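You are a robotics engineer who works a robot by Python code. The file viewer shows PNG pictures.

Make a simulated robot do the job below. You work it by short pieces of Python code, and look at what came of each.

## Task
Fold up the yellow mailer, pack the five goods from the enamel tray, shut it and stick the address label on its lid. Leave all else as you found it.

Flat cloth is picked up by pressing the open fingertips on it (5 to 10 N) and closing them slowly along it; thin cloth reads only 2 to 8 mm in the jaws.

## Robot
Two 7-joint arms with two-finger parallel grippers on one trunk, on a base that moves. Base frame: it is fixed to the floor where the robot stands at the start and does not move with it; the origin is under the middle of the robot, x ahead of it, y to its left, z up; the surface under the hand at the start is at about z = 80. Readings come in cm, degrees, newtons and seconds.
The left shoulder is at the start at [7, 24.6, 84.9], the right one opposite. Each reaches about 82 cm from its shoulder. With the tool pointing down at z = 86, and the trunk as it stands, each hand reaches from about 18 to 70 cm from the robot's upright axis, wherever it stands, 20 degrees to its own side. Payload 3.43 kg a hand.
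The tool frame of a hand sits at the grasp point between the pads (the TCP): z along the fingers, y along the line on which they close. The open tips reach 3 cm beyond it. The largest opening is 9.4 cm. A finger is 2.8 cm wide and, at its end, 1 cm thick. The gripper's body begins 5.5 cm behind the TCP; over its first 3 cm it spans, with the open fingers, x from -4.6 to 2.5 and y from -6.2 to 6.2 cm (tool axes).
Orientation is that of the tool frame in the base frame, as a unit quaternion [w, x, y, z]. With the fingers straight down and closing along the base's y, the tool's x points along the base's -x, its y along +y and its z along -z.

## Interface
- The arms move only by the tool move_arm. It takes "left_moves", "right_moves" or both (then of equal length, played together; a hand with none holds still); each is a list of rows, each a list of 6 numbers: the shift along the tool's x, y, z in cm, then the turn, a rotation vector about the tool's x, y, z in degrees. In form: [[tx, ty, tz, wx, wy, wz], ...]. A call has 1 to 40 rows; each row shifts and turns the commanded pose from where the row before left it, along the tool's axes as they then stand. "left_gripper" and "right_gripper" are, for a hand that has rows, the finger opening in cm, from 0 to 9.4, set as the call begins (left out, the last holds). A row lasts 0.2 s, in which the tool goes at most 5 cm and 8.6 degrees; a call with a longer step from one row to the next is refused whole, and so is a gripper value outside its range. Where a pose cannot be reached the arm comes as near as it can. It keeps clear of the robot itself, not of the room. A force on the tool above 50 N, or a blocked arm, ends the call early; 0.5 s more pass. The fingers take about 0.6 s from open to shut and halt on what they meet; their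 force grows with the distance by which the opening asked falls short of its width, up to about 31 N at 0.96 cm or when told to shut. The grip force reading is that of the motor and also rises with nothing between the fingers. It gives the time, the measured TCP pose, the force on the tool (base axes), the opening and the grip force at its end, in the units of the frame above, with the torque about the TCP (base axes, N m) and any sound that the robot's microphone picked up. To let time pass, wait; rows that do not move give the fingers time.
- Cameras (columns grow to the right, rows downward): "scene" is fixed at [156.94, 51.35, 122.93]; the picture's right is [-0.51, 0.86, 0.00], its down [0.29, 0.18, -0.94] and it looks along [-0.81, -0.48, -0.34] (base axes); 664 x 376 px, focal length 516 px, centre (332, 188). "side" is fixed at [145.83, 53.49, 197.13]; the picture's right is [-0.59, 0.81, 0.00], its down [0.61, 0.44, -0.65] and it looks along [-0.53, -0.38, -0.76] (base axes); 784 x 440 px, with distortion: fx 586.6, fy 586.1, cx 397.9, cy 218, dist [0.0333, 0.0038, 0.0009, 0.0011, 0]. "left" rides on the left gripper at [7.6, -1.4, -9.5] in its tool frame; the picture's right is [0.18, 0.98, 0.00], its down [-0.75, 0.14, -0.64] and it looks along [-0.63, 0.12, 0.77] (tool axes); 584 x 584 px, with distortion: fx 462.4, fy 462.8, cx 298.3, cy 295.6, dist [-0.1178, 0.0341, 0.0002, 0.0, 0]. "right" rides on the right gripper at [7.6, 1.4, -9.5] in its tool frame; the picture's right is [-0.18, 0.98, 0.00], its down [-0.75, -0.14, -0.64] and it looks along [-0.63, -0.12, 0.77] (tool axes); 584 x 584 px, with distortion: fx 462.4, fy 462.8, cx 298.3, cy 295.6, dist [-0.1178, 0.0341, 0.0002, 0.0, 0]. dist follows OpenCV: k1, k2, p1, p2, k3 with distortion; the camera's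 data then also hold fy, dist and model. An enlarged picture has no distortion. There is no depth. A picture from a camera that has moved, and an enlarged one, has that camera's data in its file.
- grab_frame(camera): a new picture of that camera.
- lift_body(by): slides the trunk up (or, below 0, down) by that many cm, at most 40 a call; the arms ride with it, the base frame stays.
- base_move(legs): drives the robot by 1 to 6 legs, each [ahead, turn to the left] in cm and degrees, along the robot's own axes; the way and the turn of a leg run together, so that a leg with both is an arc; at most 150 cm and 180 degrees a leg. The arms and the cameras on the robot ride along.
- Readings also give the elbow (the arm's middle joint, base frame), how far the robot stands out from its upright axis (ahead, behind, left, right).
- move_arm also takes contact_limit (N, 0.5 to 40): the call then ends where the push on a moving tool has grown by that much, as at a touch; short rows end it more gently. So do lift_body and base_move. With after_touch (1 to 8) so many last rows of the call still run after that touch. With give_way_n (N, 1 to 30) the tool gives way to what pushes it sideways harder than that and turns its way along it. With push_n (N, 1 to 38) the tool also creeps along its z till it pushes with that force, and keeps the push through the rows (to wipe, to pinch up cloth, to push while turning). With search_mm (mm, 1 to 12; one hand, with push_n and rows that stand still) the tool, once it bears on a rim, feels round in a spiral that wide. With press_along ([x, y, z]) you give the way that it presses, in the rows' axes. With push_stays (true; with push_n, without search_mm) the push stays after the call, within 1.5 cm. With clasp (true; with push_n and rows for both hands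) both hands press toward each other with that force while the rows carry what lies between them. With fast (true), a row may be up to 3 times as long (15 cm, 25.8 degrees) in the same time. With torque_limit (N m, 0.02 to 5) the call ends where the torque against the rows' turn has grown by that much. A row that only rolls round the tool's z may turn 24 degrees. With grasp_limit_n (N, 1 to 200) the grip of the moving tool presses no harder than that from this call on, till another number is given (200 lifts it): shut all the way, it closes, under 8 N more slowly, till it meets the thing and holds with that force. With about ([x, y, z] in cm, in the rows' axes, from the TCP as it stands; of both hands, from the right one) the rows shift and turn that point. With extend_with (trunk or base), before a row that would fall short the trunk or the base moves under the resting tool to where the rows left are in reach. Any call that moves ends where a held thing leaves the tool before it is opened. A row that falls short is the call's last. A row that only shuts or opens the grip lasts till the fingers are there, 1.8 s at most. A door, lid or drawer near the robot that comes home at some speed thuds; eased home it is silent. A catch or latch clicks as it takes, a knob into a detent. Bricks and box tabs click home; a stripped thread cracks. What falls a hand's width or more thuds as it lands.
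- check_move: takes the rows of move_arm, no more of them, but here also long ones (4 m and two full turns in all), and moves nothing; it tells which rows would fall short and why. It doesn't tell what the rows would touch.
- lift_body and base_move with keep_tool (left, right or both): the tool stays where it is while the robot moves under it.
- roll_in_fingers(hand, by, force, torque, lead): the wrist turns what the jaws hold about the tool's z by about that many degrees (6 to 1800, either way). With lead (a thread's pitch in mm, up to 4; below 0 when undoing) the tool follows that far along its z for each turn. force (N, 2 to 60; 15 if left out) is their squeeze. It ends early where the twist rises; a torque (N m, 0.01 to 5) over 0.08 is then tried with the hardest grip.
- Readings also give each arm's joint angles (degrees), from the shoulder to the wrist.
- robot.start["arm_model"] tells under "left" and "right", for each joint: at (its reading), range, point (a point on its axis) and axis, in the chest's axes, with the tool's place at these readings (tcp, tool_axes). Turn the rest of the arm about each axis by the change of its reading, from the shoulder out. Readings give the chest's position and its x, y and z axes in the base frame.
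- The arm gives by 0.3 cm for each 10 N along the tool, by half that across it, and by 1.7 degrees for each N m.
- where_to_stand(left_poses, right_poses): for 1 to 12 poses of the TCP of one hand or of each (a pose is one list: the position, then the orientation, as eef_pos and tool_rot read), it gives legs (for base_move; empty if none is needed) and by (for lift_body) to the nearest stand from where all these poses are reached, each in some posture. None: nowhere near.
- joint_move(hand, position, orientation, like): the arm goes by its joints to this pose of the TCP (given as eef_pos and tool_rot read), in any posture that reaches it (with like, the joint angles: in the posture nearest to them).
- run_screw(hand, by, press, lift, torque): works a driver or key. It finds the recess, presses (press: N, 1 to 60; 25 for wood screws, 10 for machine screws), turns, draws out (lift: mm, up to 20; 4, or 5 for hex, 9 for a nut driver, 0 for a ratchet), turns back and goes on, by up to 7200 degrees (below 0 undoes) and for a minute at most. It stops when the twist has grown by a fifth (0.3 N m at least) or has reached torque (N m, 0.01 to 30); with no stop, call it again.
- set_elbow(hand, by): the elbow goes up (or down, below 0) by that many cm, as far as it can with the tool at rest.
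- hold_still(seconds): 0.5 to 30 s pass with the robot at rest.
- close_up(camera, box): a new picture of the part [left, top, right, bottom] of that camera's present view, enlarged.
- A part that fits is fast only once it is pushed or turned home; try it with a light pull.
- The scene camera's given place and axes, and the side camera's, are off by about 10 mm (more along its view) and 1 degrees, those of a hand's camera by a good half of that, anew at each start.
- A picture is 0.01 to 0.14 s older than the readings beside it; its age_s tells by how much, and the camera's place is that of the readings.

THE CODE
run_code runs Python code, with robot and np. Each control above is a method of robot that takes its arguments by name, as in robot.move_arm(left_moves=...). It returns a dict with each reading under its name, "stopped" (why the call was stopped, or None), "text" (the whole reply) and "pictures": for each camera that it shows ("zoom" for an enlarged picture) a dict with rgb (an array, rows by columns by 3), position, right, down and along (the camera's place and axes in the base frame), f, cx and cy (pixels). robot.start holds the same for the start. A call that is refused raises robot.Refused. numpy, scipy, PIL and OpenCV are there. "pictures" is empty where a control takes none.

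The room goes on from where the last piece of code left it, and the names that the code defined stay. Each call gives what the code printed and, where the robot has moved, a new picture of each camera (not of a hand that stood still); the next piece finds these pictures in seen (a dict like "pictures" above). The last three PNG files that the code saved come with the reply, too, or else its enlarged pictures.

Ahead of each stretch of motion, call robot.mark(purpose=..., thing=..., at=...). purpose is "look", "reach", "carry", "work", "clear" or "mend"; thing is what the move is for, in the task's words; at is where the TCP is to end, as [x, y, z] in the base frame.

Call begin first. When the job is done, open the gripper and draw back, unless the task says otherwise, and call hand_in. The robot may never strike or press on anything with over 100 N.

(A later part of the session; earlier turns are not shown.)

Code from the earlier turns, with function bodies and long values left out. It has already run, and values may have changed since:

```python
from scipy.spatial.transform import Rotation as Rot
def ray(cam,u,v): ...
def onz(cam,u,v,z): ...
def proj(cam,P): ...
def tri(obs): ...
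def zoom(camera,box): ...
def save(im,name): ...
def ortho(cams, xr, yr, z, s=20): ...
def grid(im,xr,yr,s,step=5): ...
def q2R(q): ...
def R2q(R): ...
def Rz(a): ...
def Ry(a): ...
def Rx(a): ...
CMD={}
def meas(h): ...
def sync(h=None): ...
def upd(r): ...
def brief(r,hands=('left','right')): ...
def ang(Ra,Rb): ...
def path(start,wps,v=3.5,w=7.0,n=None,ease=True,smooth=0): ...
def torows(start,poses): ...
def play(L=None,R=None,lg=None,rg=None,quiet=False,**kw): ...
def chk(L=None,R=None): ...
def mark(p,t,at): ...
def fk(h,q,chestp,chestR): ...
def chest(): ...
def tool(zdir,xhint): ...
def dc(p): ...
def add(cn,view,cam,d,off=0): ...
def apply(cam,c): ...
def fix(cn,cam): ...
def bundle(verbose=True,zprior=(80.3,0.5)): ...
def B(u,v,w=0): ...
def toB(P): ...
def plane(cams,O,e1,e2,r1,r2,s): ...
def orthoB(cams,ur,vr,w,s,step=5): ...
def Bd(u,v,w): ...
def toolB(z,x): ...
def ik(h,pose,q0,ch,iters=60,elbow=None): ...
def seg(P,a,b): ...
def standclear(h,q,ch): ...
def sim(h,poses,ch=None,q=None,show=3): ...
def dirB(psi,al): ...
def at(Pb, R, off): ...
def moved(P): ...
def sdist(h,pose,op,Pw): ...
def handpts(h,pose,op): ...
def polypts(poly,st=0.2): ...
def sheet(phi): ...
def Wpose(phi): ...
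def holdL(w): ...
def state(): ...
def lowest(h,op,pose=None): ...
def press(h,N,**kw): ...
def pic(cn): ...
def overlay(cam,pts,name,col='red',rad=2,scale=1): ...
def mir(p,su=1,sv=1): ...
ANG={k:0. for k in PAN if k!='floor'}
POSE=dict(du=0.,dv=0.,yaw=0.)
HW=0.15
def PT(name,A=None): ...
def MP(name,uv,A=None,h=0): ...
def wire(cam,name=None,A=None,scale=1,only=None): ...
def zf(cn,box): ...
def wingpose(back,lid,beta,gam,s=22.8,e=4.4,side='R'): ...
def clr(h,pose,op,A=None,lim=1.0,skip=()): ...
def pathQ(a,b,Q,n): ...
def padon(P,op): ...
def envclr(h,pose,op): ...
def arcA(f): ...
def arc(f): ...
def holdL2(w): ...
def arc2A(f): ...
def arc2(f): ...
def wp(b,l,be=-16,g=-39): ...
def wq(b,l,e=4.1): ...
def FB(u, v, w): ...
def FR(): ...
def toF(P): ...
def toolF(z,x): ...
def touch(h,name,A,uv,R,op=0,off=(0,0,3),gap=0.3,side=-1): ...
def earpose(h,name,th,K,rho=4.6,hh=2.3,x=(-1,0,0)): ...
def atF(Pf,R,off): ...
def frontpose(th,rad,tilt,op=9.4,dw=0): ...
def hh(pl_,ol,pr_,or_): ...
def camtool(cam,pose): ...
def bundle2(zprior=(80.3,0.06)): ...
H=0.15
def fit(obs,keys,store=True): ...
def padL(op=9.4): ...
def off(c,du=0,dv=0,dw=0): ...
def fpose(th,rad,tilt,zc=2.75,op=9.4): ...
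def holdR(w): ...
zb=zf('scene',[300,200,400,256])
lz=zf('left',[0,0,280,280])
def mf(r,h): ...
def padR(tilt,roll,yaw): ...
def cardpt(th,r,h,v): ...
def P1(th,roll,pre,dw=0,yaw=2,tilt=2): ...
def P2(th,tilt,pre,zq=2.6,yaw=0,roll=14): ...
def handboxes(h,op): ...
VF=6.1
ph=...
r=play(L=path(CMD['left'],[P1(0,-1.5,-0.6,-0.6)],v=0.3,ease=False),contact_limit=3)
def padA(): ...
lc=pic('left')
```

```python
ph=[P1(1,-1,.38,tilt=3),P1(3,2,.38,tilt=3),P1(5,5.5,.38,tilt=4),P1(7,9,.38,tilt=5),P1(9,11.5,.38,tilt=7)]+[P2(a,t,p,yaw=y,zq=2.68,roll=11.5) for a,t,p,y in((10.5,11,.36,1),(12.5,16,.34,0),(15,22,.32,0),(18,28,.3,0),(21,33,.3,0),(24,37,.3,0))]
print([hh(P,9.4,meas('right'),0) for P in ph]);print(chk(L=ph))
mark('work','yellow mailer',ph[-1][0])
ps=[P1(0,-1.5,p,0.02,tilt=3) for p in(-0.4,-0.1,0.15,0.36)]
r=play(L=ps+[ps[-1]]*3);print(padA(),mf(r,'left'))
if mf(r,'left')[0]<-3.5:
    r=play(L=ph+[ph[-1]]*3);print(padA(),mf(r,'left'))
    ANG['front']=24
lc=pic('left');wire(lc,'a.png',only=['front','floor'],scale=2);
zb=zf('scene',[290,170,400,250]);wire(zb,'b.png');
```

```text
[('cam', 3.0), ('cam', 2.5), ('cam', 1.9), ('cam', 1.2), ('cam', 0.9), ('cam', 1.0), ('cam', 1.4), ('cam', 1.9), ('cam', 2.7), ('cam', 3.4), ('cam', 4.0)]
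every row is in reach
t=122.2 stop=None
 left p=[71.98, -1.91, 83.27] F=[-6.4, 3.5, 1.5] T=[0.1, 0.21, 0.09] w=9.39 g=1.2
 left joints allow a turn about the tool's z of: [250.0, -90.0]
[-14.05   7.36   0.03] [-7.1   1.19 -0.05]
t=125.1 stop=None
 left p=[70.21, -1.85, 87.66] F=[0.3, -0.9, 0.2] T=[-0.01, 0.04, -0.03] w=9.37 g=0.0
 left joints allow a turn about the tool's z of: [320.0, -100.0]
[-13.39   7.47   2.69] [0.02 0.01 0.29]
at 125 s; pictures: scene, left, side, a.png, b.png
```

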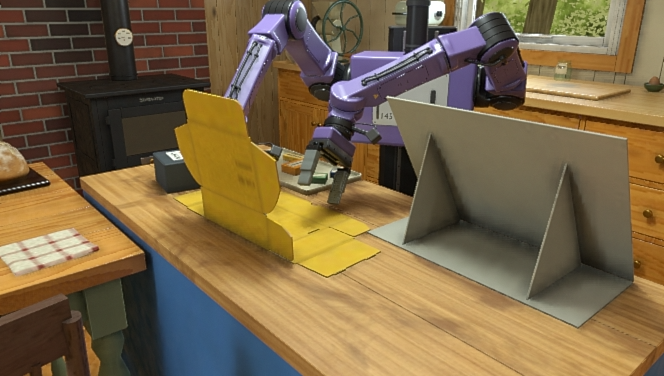

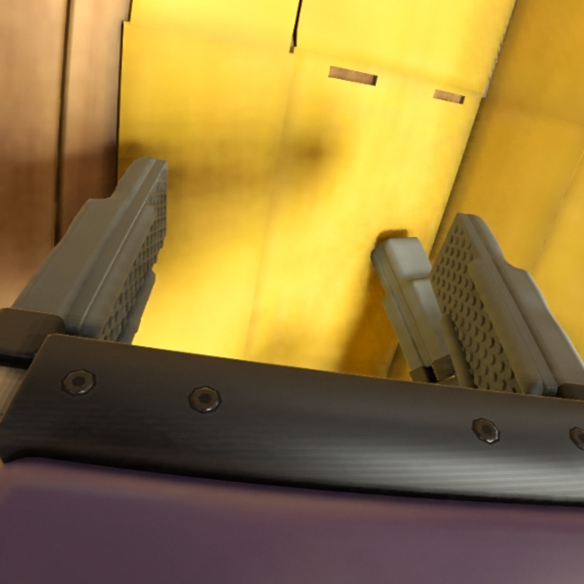

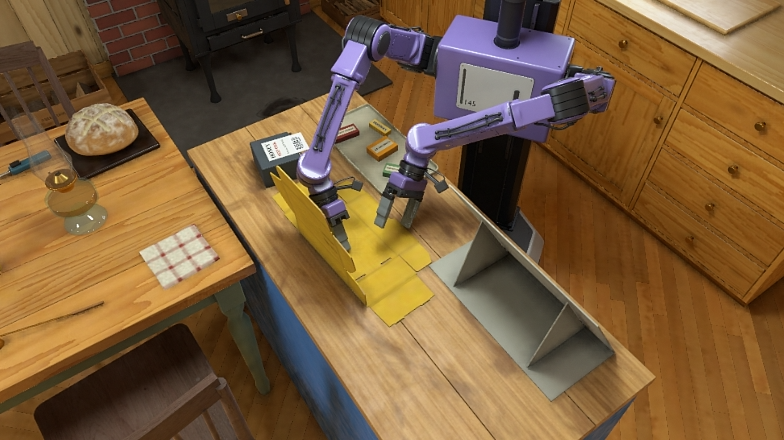

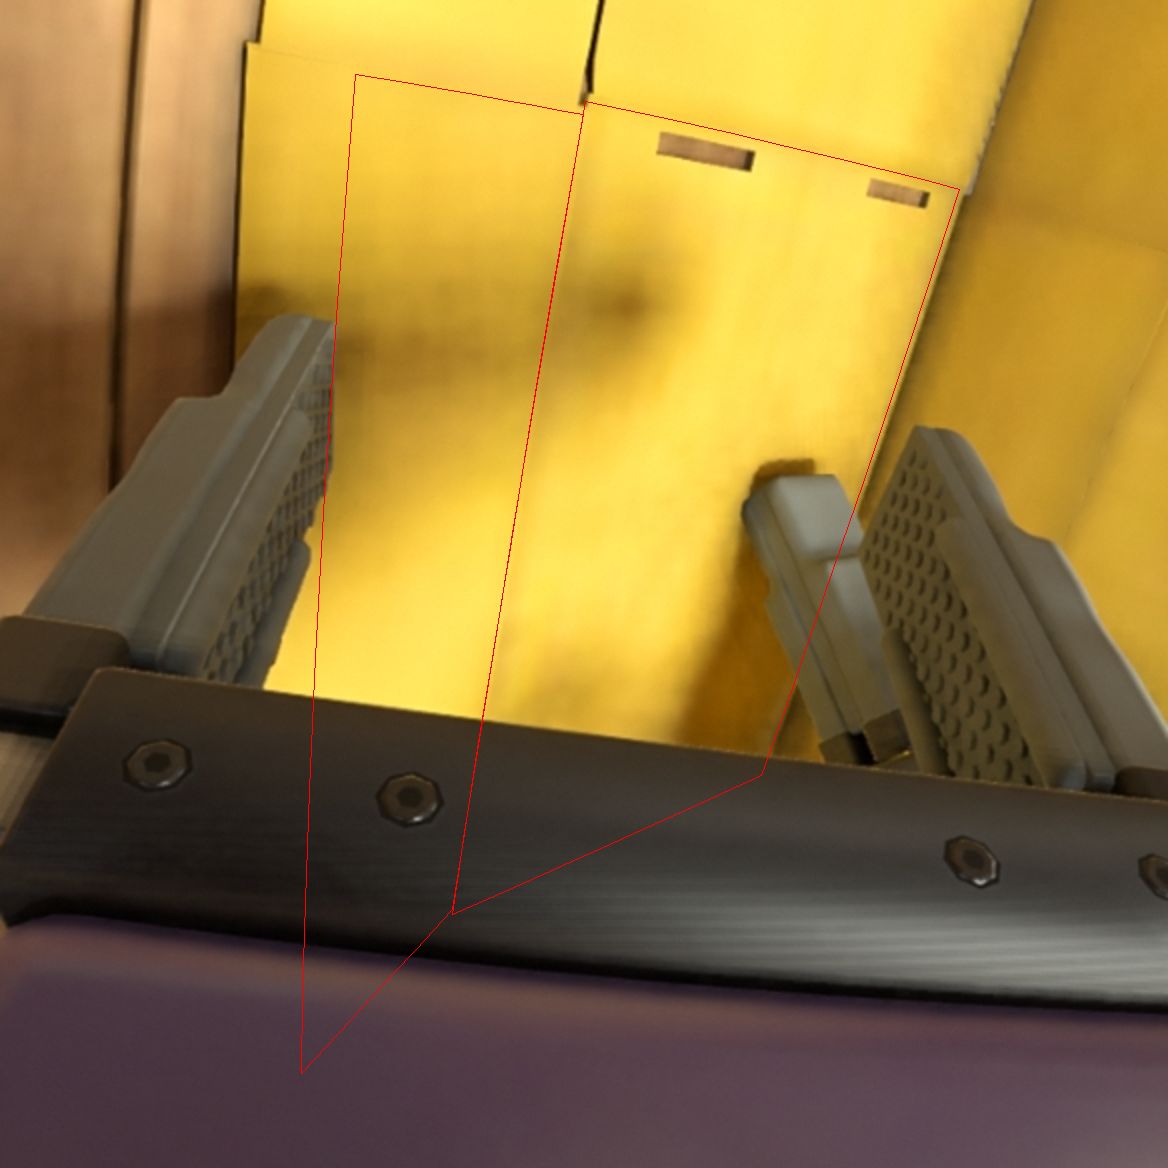

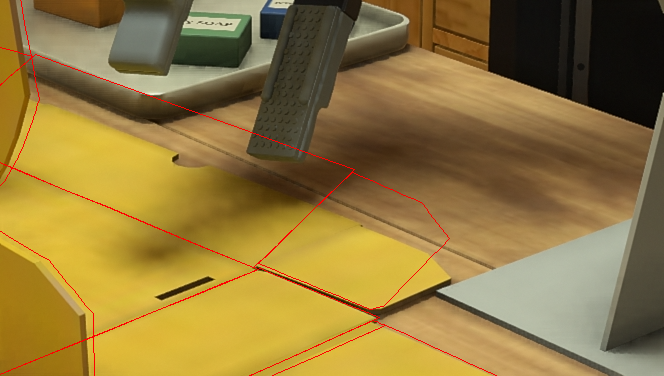

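```python
ANG['front']=0
za=zf('side',[235,140,445,330])
obs=[(lc,'floor',(-3.89,10.62),(352.5,75)),(lc,'floor',(3.89,10.62),(449,96.5)),(lc,'floor',(-7.5,11.1),(292,51)),(lc,'front',(-14.1,11.03),(123.5,21),H)]
fit(obs,['du','dv','yaw'],store=False)
VF=5.6
def wedge(u,w,tilt=50,op=9.4): return atF((u,VF,w),padR(tilt,0,0),(0,-op/2,3))
Re=toolF((np.sin(np.radians(12)),0,-np.cos(np.radians(12))),(-1,0,0))
ge=atF((2.2,-11.0,4.6),Re,(0,0,0))
def rotF(P,pt,axis,deg):
    Q=Rot.from_rotvec(FR()@np.array(axis,float)*np.radians(deg)).as_matrix();c=FB(*pt);return (c+Q@(P[0]-c),Q@P[1])
print(clr('right',ge,3,lim=2),clr('left',wedge(-15.2,1.0),9.4,lim=2),envclr('left',wedge(-15.2,1.0),9.4))
sync('left')
mark('mend','yellow mailer',ge[0])
c=CMD['right']
r=play(R=path(c,[off(c,0,0,2.4)],n=3),quiet=True);sync('right')
c=CMD['right']
pr=path(c,[off(c,-0.5,-4,7.5),off(ge,0,0,6.2),ge],v=2.5,w=6,smooth=1)
pl=path(CMD['left'],[wedge(-15.4,2.6),wedge(-15.3,1.1)],n=len(pr),smooth=1)
print([clr('right',b,3,lim=1.0) for b in pr],[hh(a,9.4,b,3)[1] for a,b in zip(pl,pr)])
sim('left',pl,show=20);sim('right',pr+[rotF(ge,(7.3,0,0),(0,1,0),12)],show=20)
print(chk(pl,pr))
```

```text
{'du': -2.53, 'dv': 0.19, 'yaw': -6.31} res [ 0.  1. -0. -0. -0. -1.  0.  0.]
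{'floor': ('fp0', 1.23), 'ebR': ('fm0', 1.5), 'outR': ('fm0', 1.23)} {'front': ('fm0', 1.39)} tab 0.3(fm0) disp 30.9(motor)
  ! right off by [ 0.07  0.   -1.31] 0.8 deg
[{}, {}, {}, {}, {}, {}, {}, {}, {}, {}, {}, {}, {}] [4.6, 5.6, 7.1, 8.1, 9.2, 9.7, 10.2, 10.6, 11.2, 11.6, 11.8, 11.6, 11.4]
12 [118.   8.  61. 107.  37.  54. 171.] err 0.02 stand 3.5 elb [-47.  34.  34.] wr [-31.   9.  19.] d 41.9
13 [132.  -8. -24.  79.  46. -70.  24.] err 0.00 stand 25.5 elb [-31. -12.  39.] wr [ -1. -11.  25.] d 52.1
every row is in reach
at 126 s; pictures: scene, right, side, 231_zoom.png
```

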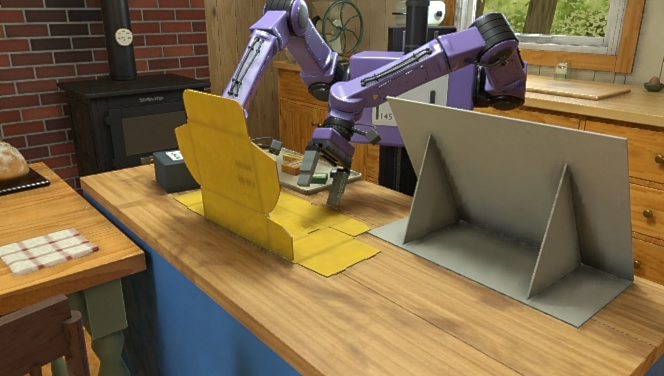

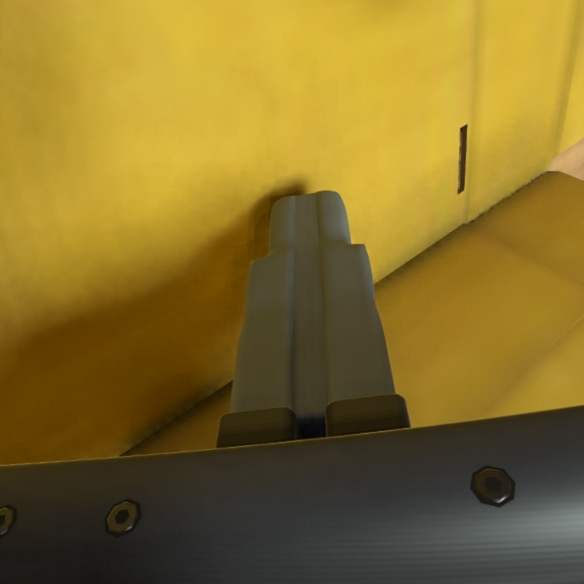

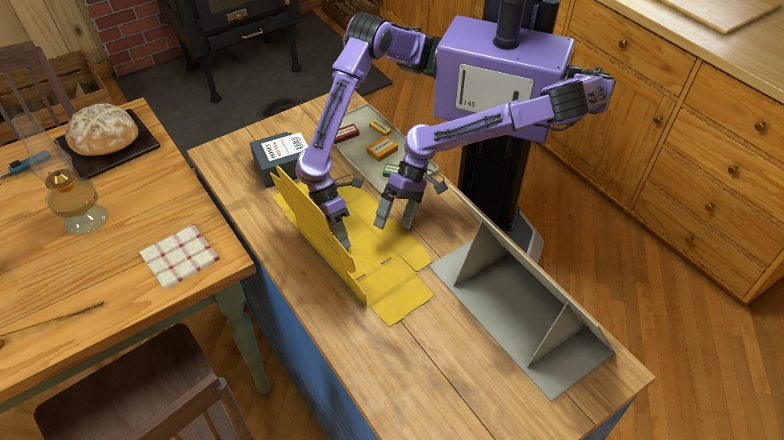

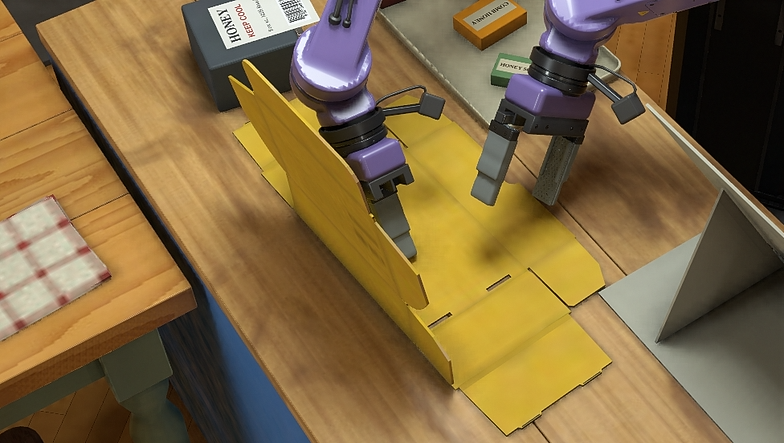

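```python
def wedge(u,w,tilt=45,op=9.4): return atF((u,VF,w),padR(tilt,0,0),(0,-op/2,3))
pl=path(CMD['left'],[wedge(-15.4,2.6),wedge(-15.3,1.15)],n=len(pr),smooth=1)
sim('left',pl,show=20)
r=play(pl,pr,rg=3.0);state();sync()
rc=pic('right');wire(rc,'a.png',only=['ebR','floor','back']);print(padL())
```

```text
12 [120.   6.  60. 104.  49.  51. 164.] err 0.00 stand 3.5 elb [-47.  33.  35.] wr [-29.   9.  20.] d 43.4
t=130.3 stop=None
 left p=[67.42, -1.12, 86.48] F=[0.7, 0.5, 0.3] T=[-0.01, -0.01, 0.0] w=9.37 g=0.0
 right p=[79.13, -21.35, 84.57] F=[0.3, -0.3, -0.1] T=[-0.02, -0.01, -0.02] w=2.96 g=0.1
 left joints allow a turn about the tool's z of: [140.0, -100.0] | right joints allow a turn about the tool's z of: [60.0, -260.0]
left [116.   8.  64. 104.  47.  55. 160.] tcp [-16.03   7.17   6.48] elb [-47.  34.  34.] wr [-29.   9.  20.] stand 3.5 chest z 101.91
right [138. -10. -20.  93.  37. -47.  17.] tcp [ -1.47 -11.11   4.57] elb [-33. -11.  42.] wr [ -5. -11.  23.] stand 23.1 chest z 101.91
[-15.35   5.59   1.04]
at 130 s; pictures: scene, right, left, side, a.png
```

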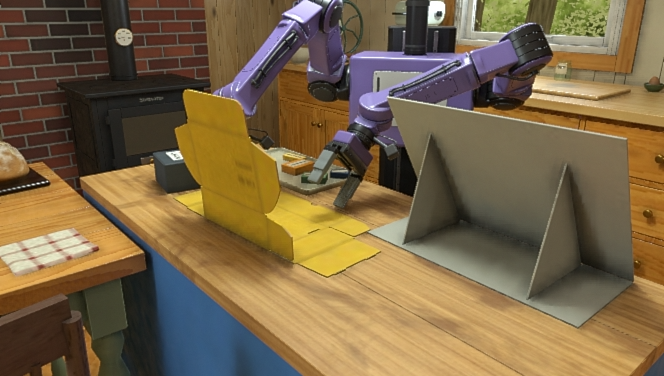

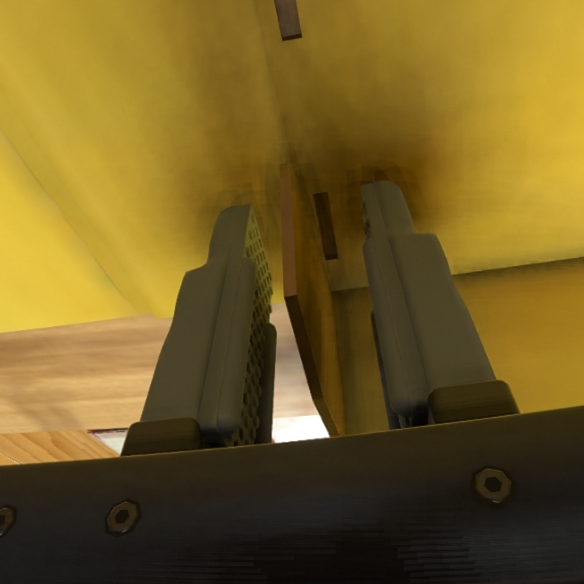

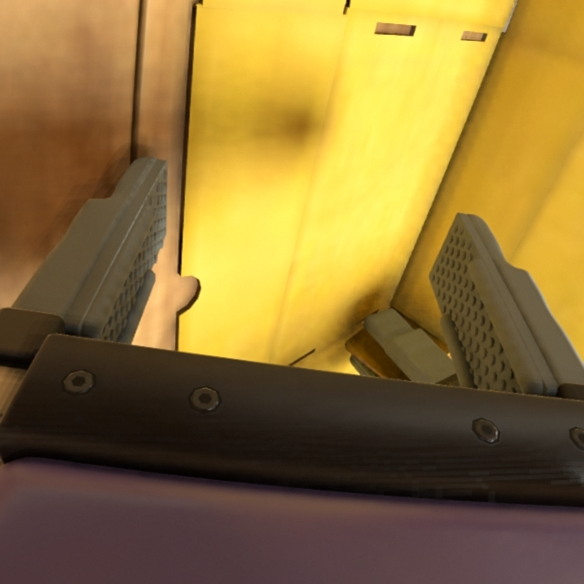

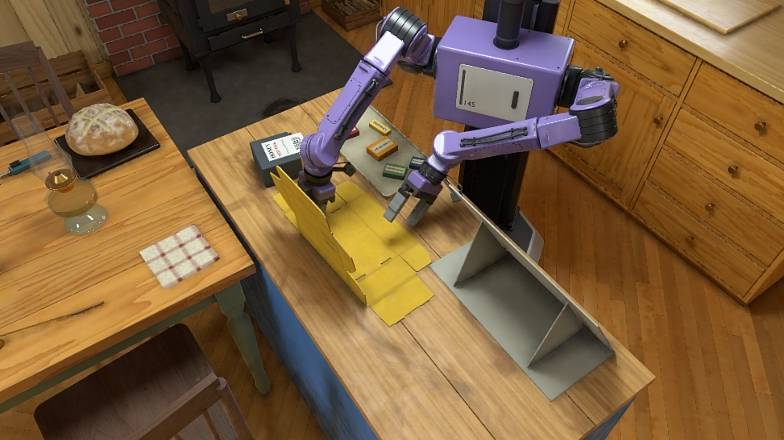

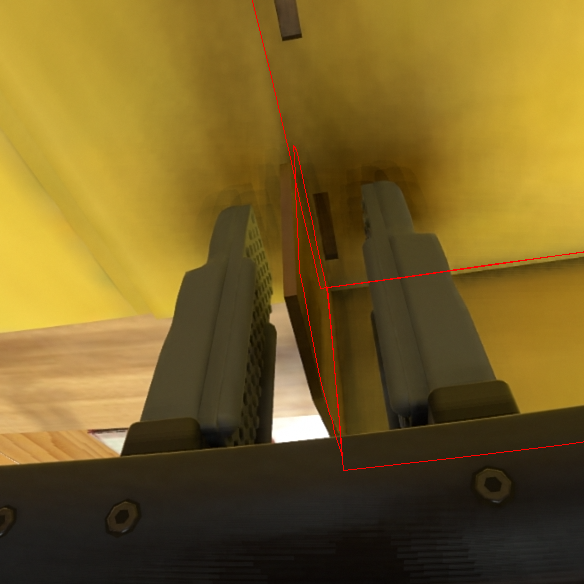

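```python
c=off(CMD['right'],0,-0.1,0)
r=play(R=[c],rg=0)
ps=[rotF(c,(7.3,0,0),(0,1,0),a) for a in(1.5,4,7,10,12,13)]
mark('work','yellow mailer',ps[-1][0])
r=play(R=ps+[ps[-1]]*3);print(mf(r,'right'))
zb=zf('scene',[270,160,400,270]);save(zb['rgb'],'a.png');lc=pic('left');save(lc['rgb'],'b.png')
```

```text
t=130.8 stop=None
 right p=[79.09, -21.36, 84.46] F=[0.5, -0.2, 0.3] T=[0.02, -0.01, 0.0] w=0.65 g=31.1
 right joints allow a turn about the tool's z of: [60.0, -260.0]
t=132.8 stop=None
 right p=[80.2, -21.63, 85.54] F=[0.0, 0.7, 0.4] T=[0.08, -0.08, 0.0] w=0.65 g=30.9
 right joints allow a turn about the tool's z of: [150.0, -250.0]
[-0.13 -0.17 -0.19]
at 133 s; pictures: scene, right, side, a.png, b.png
```

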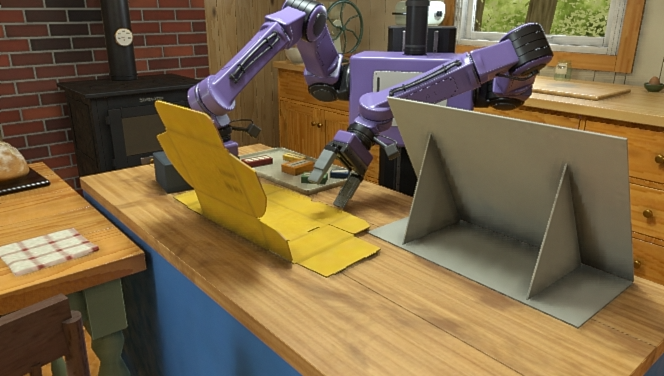

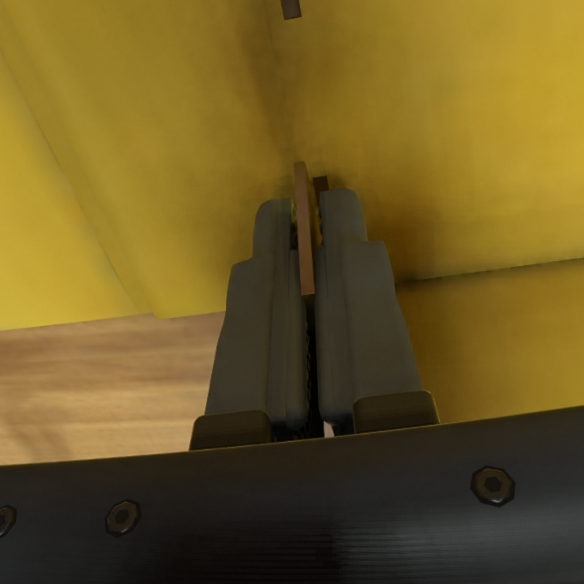

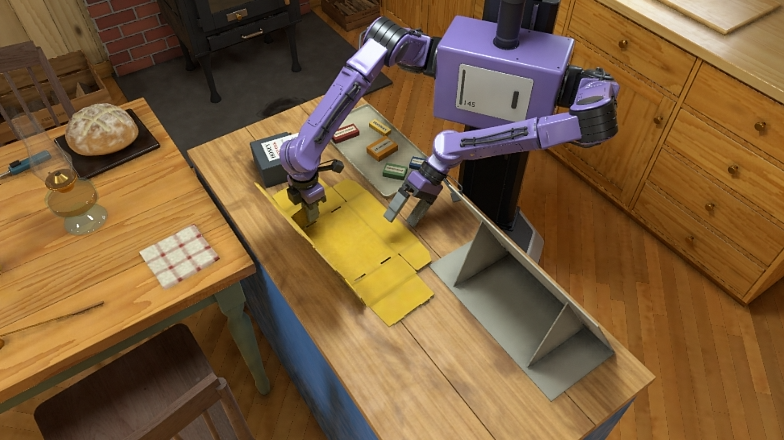

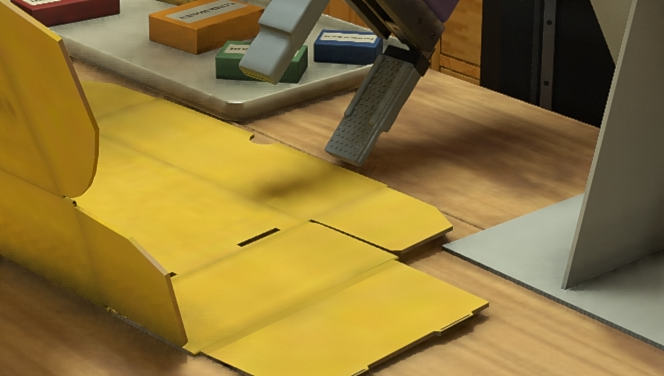

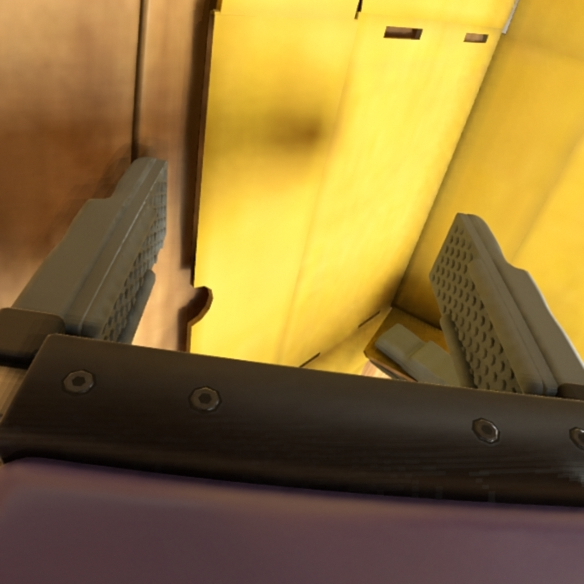

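```python
ps=[rotF(c,(7.3,0,0),(0,1,0),a) for a in(15,17.5,19.5)]
r=play(R=ps+[ps[-1]]*3);print(mf(r,'right'))
zb=zf('scene',[270,160,400,270]);save(zb['rgb'],'a.png');lc=pic('left');save(lc['rgb'],'b.png')
```

```text
t=134.1 stop=None
 right p=[80.82, -21.78, 85.89] F=[-0.3, -0.6, 0.1] T=[0.16, -0.07, -0.03] w=0.65 g=31.4
 right joints allow a turn about the tool's z of: [140.0, -250.0]
[0.12 0.33 0.51]
at 134 s; pictures: scene, right, side, a.png, b.png
```

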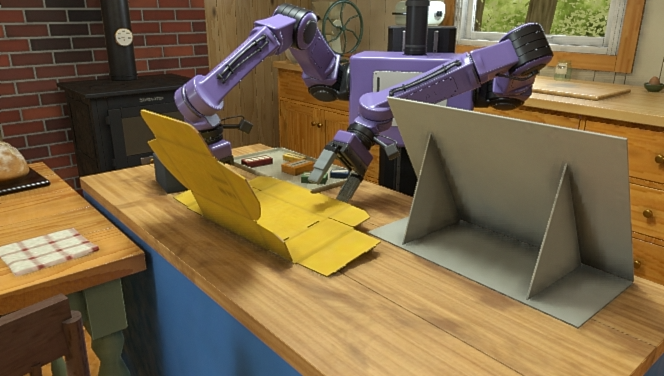

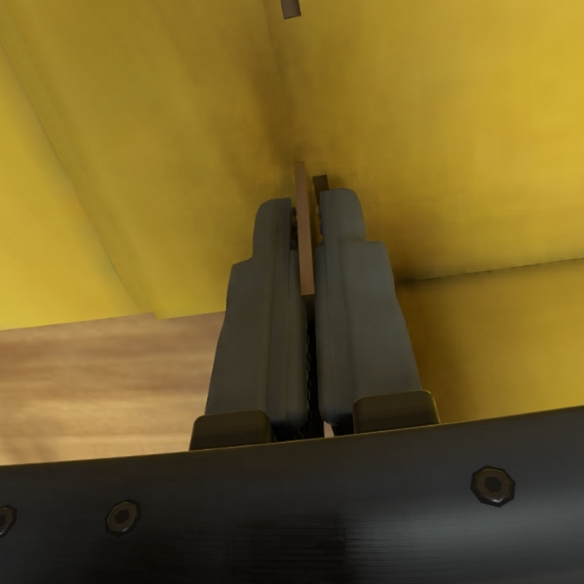

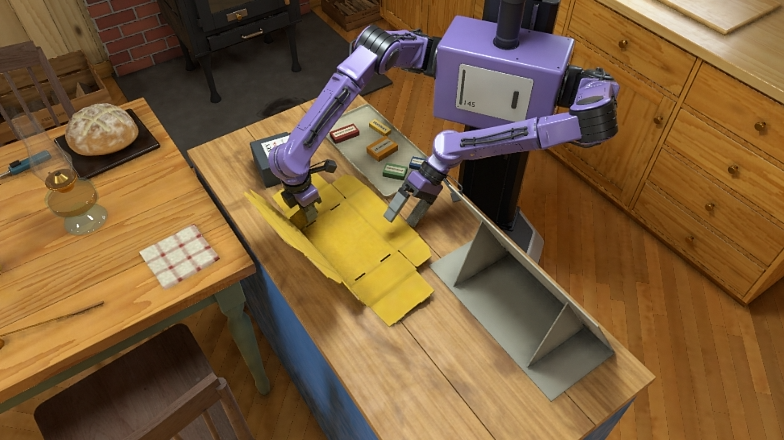

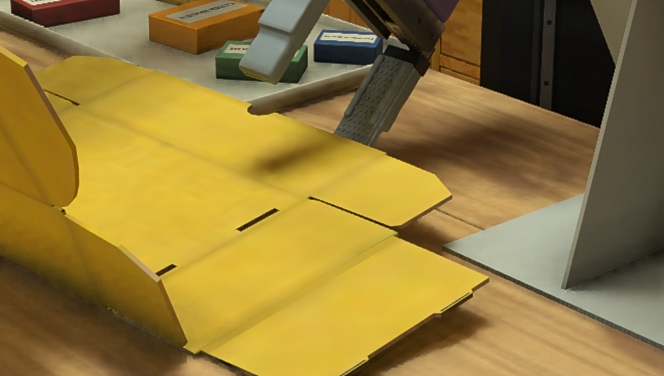

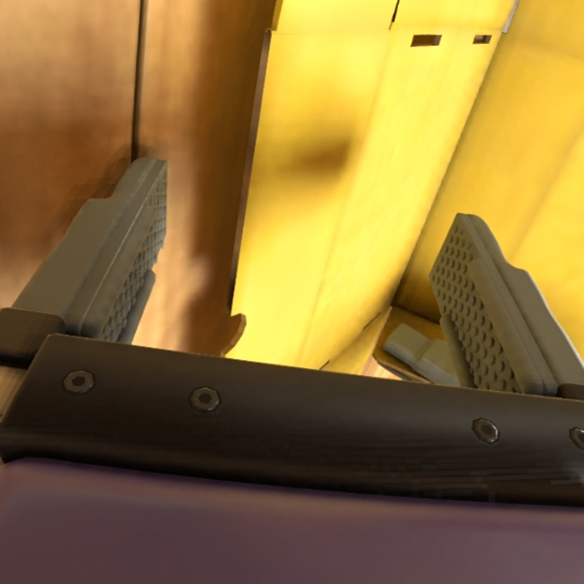

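```python
for a,b in(((277,111),(234,314)),((387,153),(270,31))):
    P,e=tri([(zb,*a),(lc,*b)]);print(toF(P),e)
E=toF(P)
```

```text
[-13.7    1.54   3.39] [0.033306458102942395, 0.033306458102963496]
[-13.73  11.23   3.2 ] [0.04013737687785623, 0.040137376877875386]
at 134 s; pictures: none, as the robot has not moved
```

```python
mark('reach','yellow mailer',wedge(-12.3,1.0)[0])
pl=path(CMD['left'],[wedge(-12.3,1.0)],n=4)
pr=[CMD['right']]*4+[rotF(c,(7.3,0,0),(0,1,0),a) for a in(18,15,12,9,7)]
r=play(pl,pr);print(mf(r,'left'),padL())
r=play(R=[CMD['right']]*2,rg=3.0,quiet=True)
zb=zf('scene',[270,160,400,270]);save(zb['rgb'],'a.png');lc=pic('left');save(lc['rgb'],'b.png')
```

```text
t=136.8 stop=None
 left p=[70.4, -1.9, 86.64] F=[-1.2, -0.1, 0.1] T=[-0.01, -0.01, 0.01] w=9.38 g=0.4
 right p=[79.58, -21.53, 85.18] F=[0.6, 0.7, 0.2] T=[0.16, -0.08, 0.01] w=0.65 g=31.2
 left joints allow a turn about the tool's z of: [150.0, -90.0] | right joints allow a turn about the tool's z of: [120.0, -250.0]
[-1.13 -0.4   0.1 ] [-12.27   5.59   1.2 ]
at 138 s; pictures: scene, right, left, side, a.png, b.png
```

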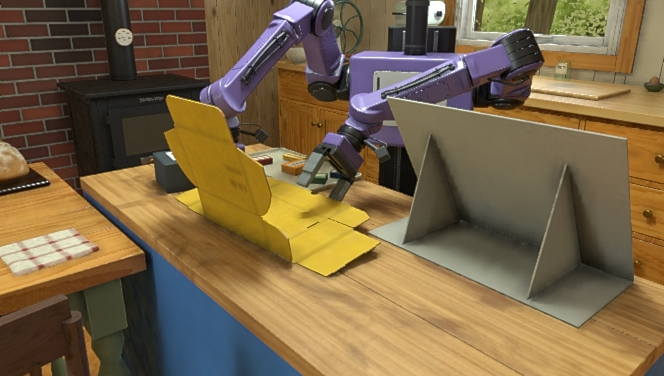

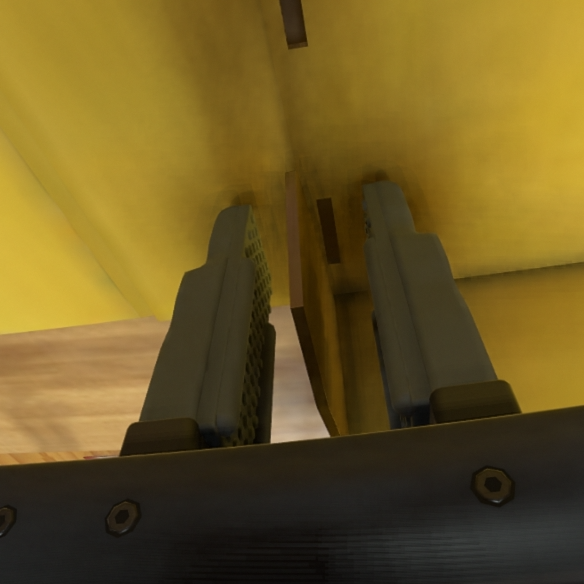

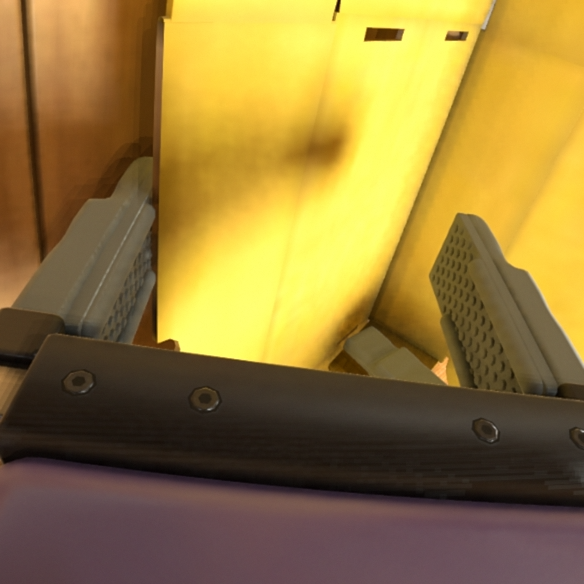

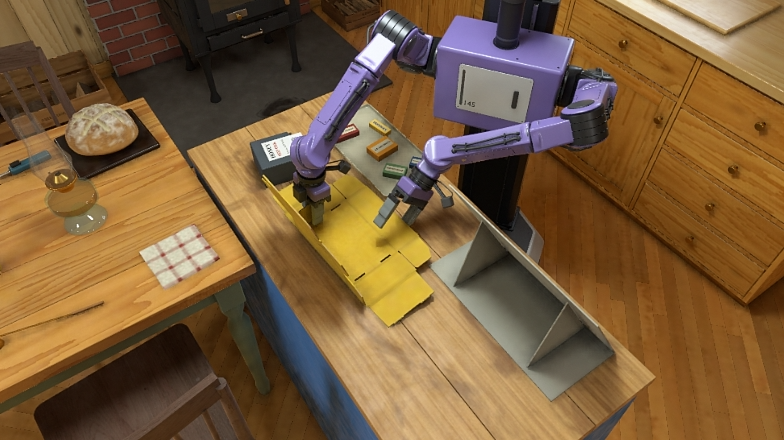

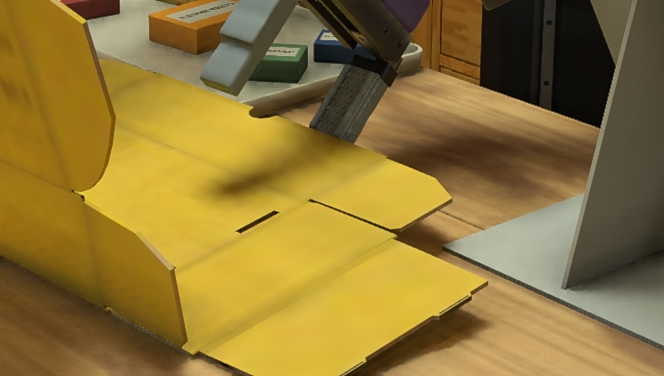

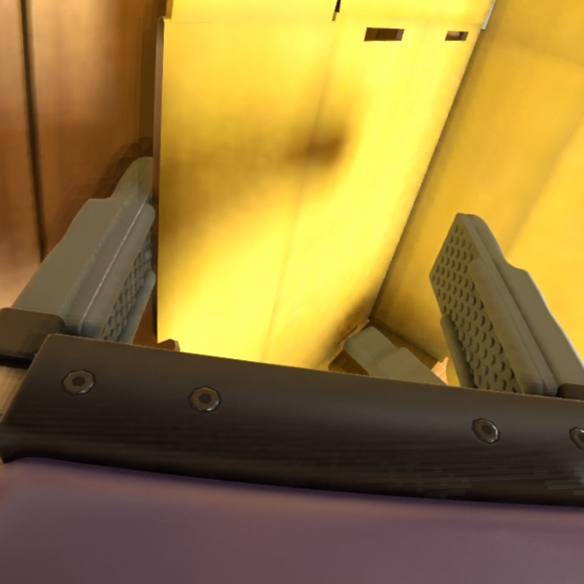

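```python
sync('right');c=CMD['right']
mark('reach','yellow mailer',holdR(0.8)[0])
pr=path(c,[off(c,-0.3,0,6.5),off(holdR(9.0),-0.3,-3.5,0),holdR(2.4)],v=2.8,w=6,smooth=1)
print([hh(meas('left'),9.4,b,0)[1] for b in pr],[clr('right',b,1.5,lim=0.8) for b in pr])
r=play(R=pr[:3],quiet=True);r=play(R=pr[3:],rg=0);sync('right')
r=play(R=path(CMD['right'],[holdR(0)],v=0.6,ease=False),contact_limit=7);print(lowest('right',0))
r=press('right',26)
r=upd(robot.hold_still(seconds=0.5));print(mf(r,'left'))
ANG['front']=21
lc=pic('left');wire(lc,'a.png',only=['front','floor'],scale=2);zb=zf('scene',[270,160,400,270]);wire(zb,'b.png');
```

```text
[10.3, 10.9, 11.2, 11.1, 10.8, 10.4, 9.4, 8.2, 7.1, 6.7, 5.7, 5.3] [{'ebR': ('fm1', 0.72)}, {'ebR': ('fm0', 0.67)}, {}, {}, {}, {}, {}, {}, {}, {}, {}, {}]
t=141.7 stop=None
 right p=[81.82, -10.44, 84.59] F=[0.8, -0.5, 0.5] T=[-0.03, 0.03, 0.01] w=0.0 g=20.9
 right joints allow a turn about the tool's z of: [170.0, -240.0]
t=143.2 stop=stopped in row 4 (right hand): the force on the tool changed by as much as was asked; the commanded pose now lies on the row's line, as far along as the tool got
 right p=[81.89, -10.47, 83.7] F=[1.1, -1.2, 2.7] T=[0.01, -0.01, -0.03] w=0.0 g=21.4
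 right joints allow a turn about the tool's z of: [170.0, -240.0] | stopped in row 4 (right hand): the force on the tool changed by as much as was asked; the commanded pose now lies on the row's line, as far along as the tool got
[-1.45  1.12  0.6 ]
t=144.2 stop=None
 right p=[81.66, -10.51, 83.16] F=[-0.3, 0.3, 13.0] T=[0.2, -0.01, 0.05] w=0.0 g=21.6
 right joints allow a turn about the tool's z of: [180.0, -240.0]
[-0.72  0.38 -3.26]
at 145 s; pictures: scene, right, side, a.png, b.png
```

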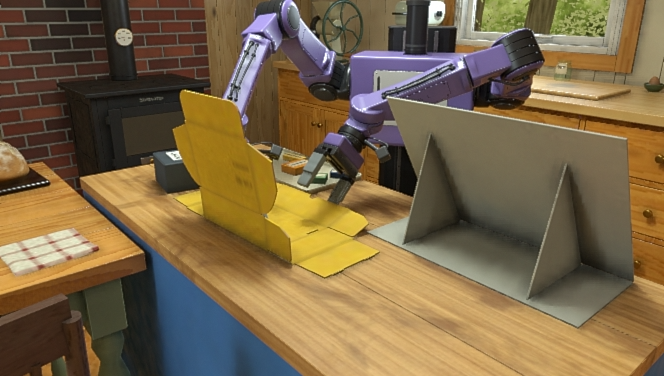

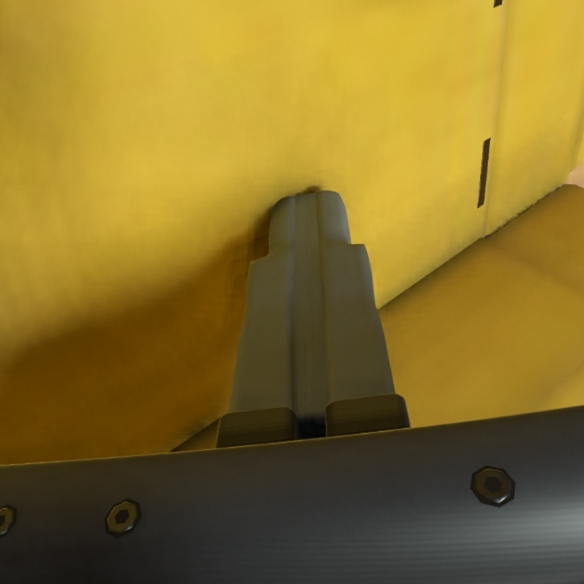

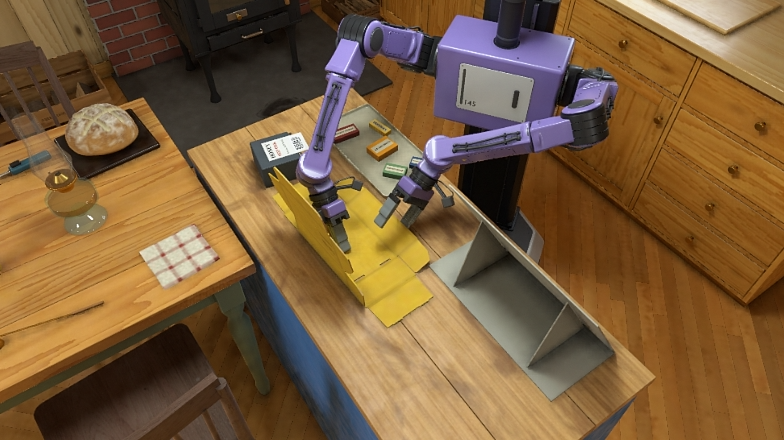

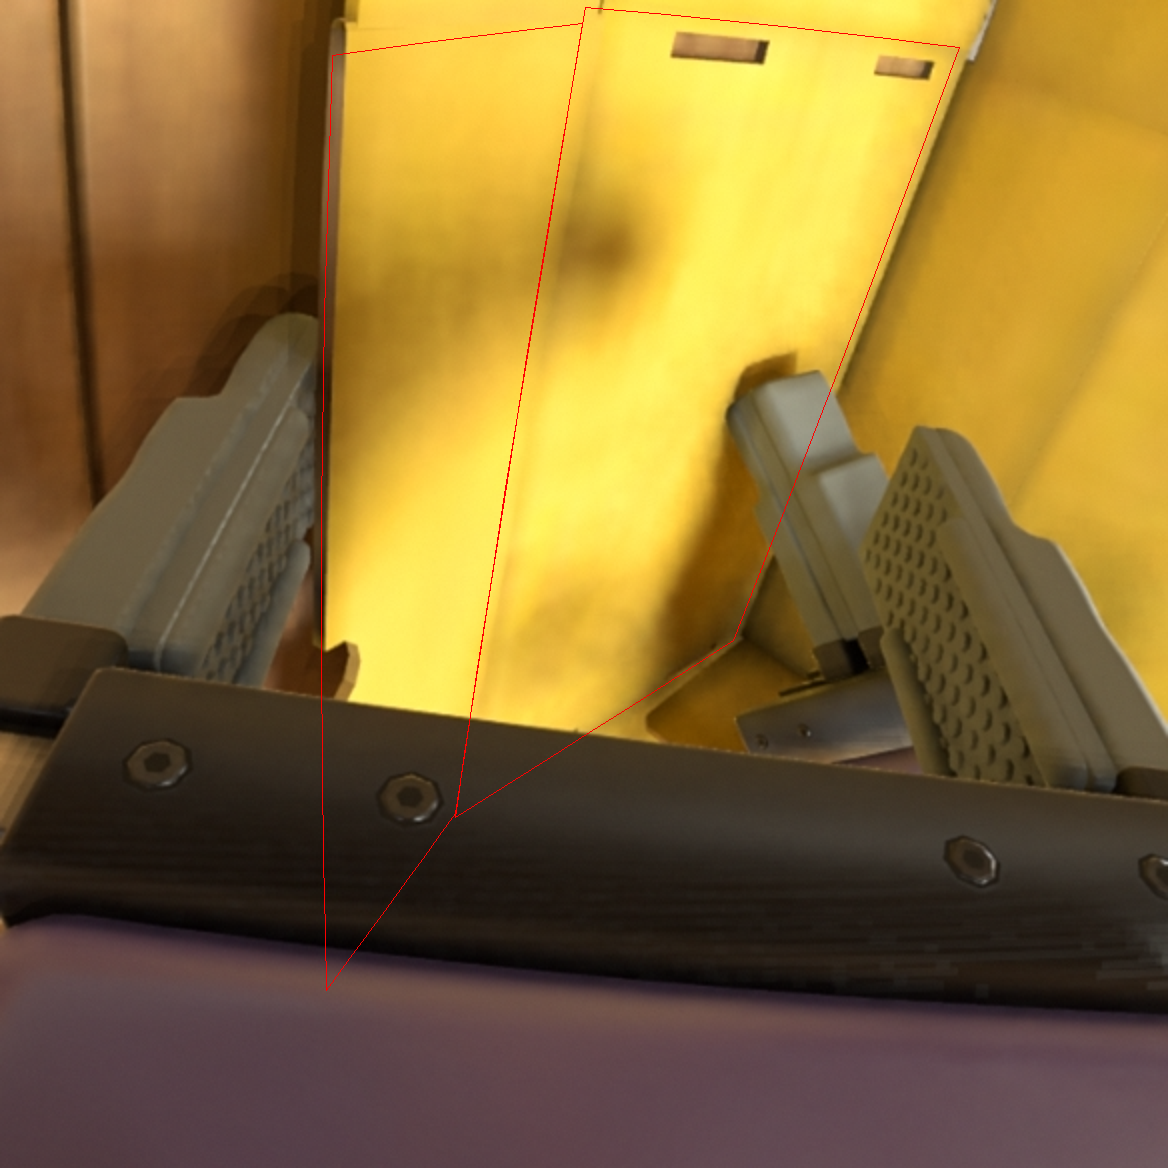

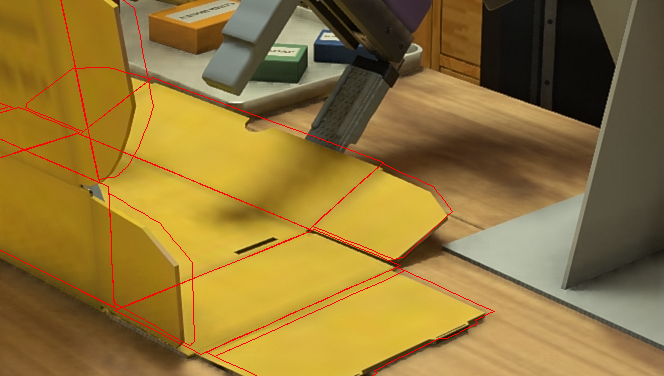

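```python
za=zf('side',[235,140,445,330]);save(za['rgb'],'a.png')
obs=[(lc,'floor',(-3.89,10.62),(360,23.5)),(lc,'floor',(3.89,10.62),(452,33.5)),(lc,'front',(-14.1,11.03),(172,10),H),(lc,'front',(-14.15,1.08),(163,324),H),(zb,'floor',(-3.89,10.62),(255,245)),(zb,'inL',(-6.8,25.55),(484,313),H),(zb,'front',(-14.15,-1.08),(249,120),H)]
fit(obs,['du','dv','yaw','front'])
def fw(th,tilt,r=5.0,op=9.4): return touch('left','front',{**ANG,**POSE,'front':th},(-7.3-r,VF),padR(tilt,0,0),op=op,off=(0,-op/2,3),gap=0.25)
TH_=[26,33,40,48,56,64,72,80,88,96,104,112,119,125,129,131]
FW=[fw(t,np.interp(t,[40,100],[45,33])) for t in TH_]
for t,P in zip(TH_,FW): print(t,toF(P[0]+P[1]@[0,-4.7,3]),hh(P,9.4,meas('right'),0),clr('left',P,9.4,{**ANG,**POSE,'front':t},1.5,skip=['front']))
sim('left',FW,show=4);print(chk(L=FW),padL(),toF(CMD['left'][0]+CMD['left'][1]@[0,-4.7,3]))
```

```text
{'du': -2.18, 'dv': 0.08, 'yaw': -7.07, 'front': 16.35} res [ 3.  1.  1.  1.  1.  1. -3. -0.  1. -0.  3.  0.  0. -0.]
26 [-12.18   5.6    1.54] ('body', 4.7) {}
33 [-11.84   5.6    2.34] ('body', 4.1) {}
40 [-11.4    5.6    3.04] ('body', 3.5) {}
48 [-10.83   5.6    3.7 ] ('body', 2.9) {}
56 [-10.28   5.6    4.17] ('body', 2.4) {}
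64 [-9.68  5.6   4.55] ('body', 2.1) {}
72 [-9.03  5.6   4.84] ('body', 2.1) {}
80 [-8.35  5.6   5.04] ('body', 2.1) {}
88 [-7.65  5.6   5.14] ('body', 2.1) {}
96 [-6.95  5.6   5.14] ('body', 2.1) {}
104 [-6.25  5.6   5.04] ('body', 2.2) {}
112 [-5.59  5.6   4.85] ('body', 2.1) {}
119 [-5.03  5.6   4.61] ('body', 2.2) {}
125 [-4.59  5.6   4.36] ('body', 2.2) {}
129 [-4.31  5.6   4.16] ('body', 2.2) {}
131 [-4.18  5.6   4.06] ('body', 2.2) {}
3 [114.   4.  66.  89.  59.  53. 145.] err 0.00 stand 4.5 elb [-46.  32.  33.] wr [-24.   8.  23.] d 48.9
7 [112.  -2.  68.  73.  74.  58. 126.] err 0.00 stand 4.7 elb [-44.  29.  32.] wr [-19.   8.  25.] d 53.6
11 [108. -10.  70.  57.  80.  63. 112.] err 0.00 stand 4.2 elb [-43.  26.  30.] wr [-15.   7.  26.] d 57.8
15 [105. -13.  70.  50.  81.  63. 108.] err 0.00 stand 4.3 elb [-42.  24.  28.] wr [-14.   7.  25.] d 59.1
every row is in reach [-12.87   5.33   1.03] [-12.78   5.36   1.  ]
at 145 s; pictures: scene, side, a.png
```

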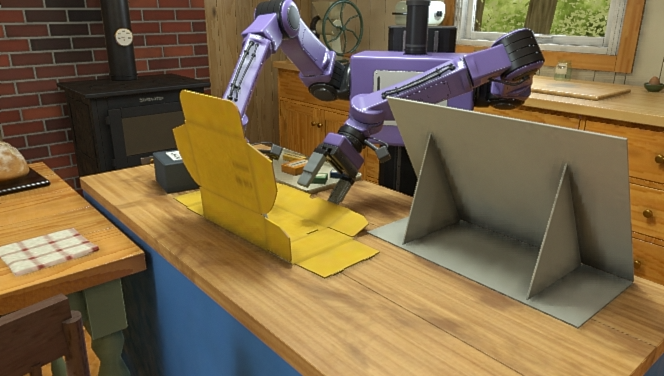

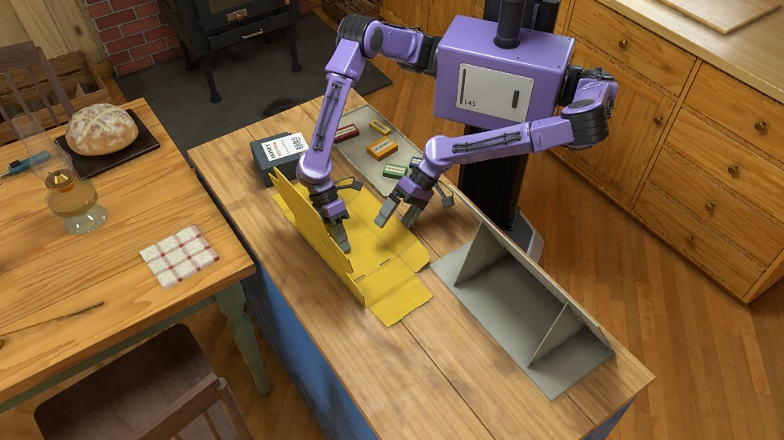

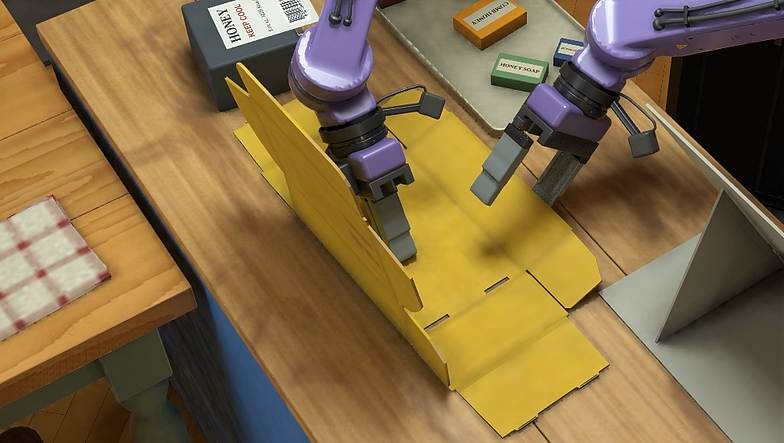

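```python
mark('work','yellow mailer',FW[-1][0])
ps=[fw(20,45,5.4)]+FW[:-2]
r=play(L=ps+[ps[-1]]*3);print(mf(r,'left'),mf(r,'right'))
ANG['front']=125
lc=pic('left');wire(lc,'a.png',only=['front','floor','efL'],scale=2);zb=zf('scene',[270,160,400,270]);wire(zb,'b.png');za=zf('side',[290,180,450,330]);wire(za,'c.png');
```

```text
! left off by [-0.47  0.07  0.49] 0.5 deg
t=148.4 stop=None
 left p=[78.91, -4.1, 89.92] F=[-4.2, 0.9, 3.4] T=[0.07, 0.22, 0.0] w=9.35 g=0.4
 left joints allow a turn about the tool's z of: [280.0, -60.0]
[-2.43 -0.59  3.69] [ 2.12  0.74 24.1 ]
at 148 s; pictures: scene, left, side, a.png, b.png, c.png
```

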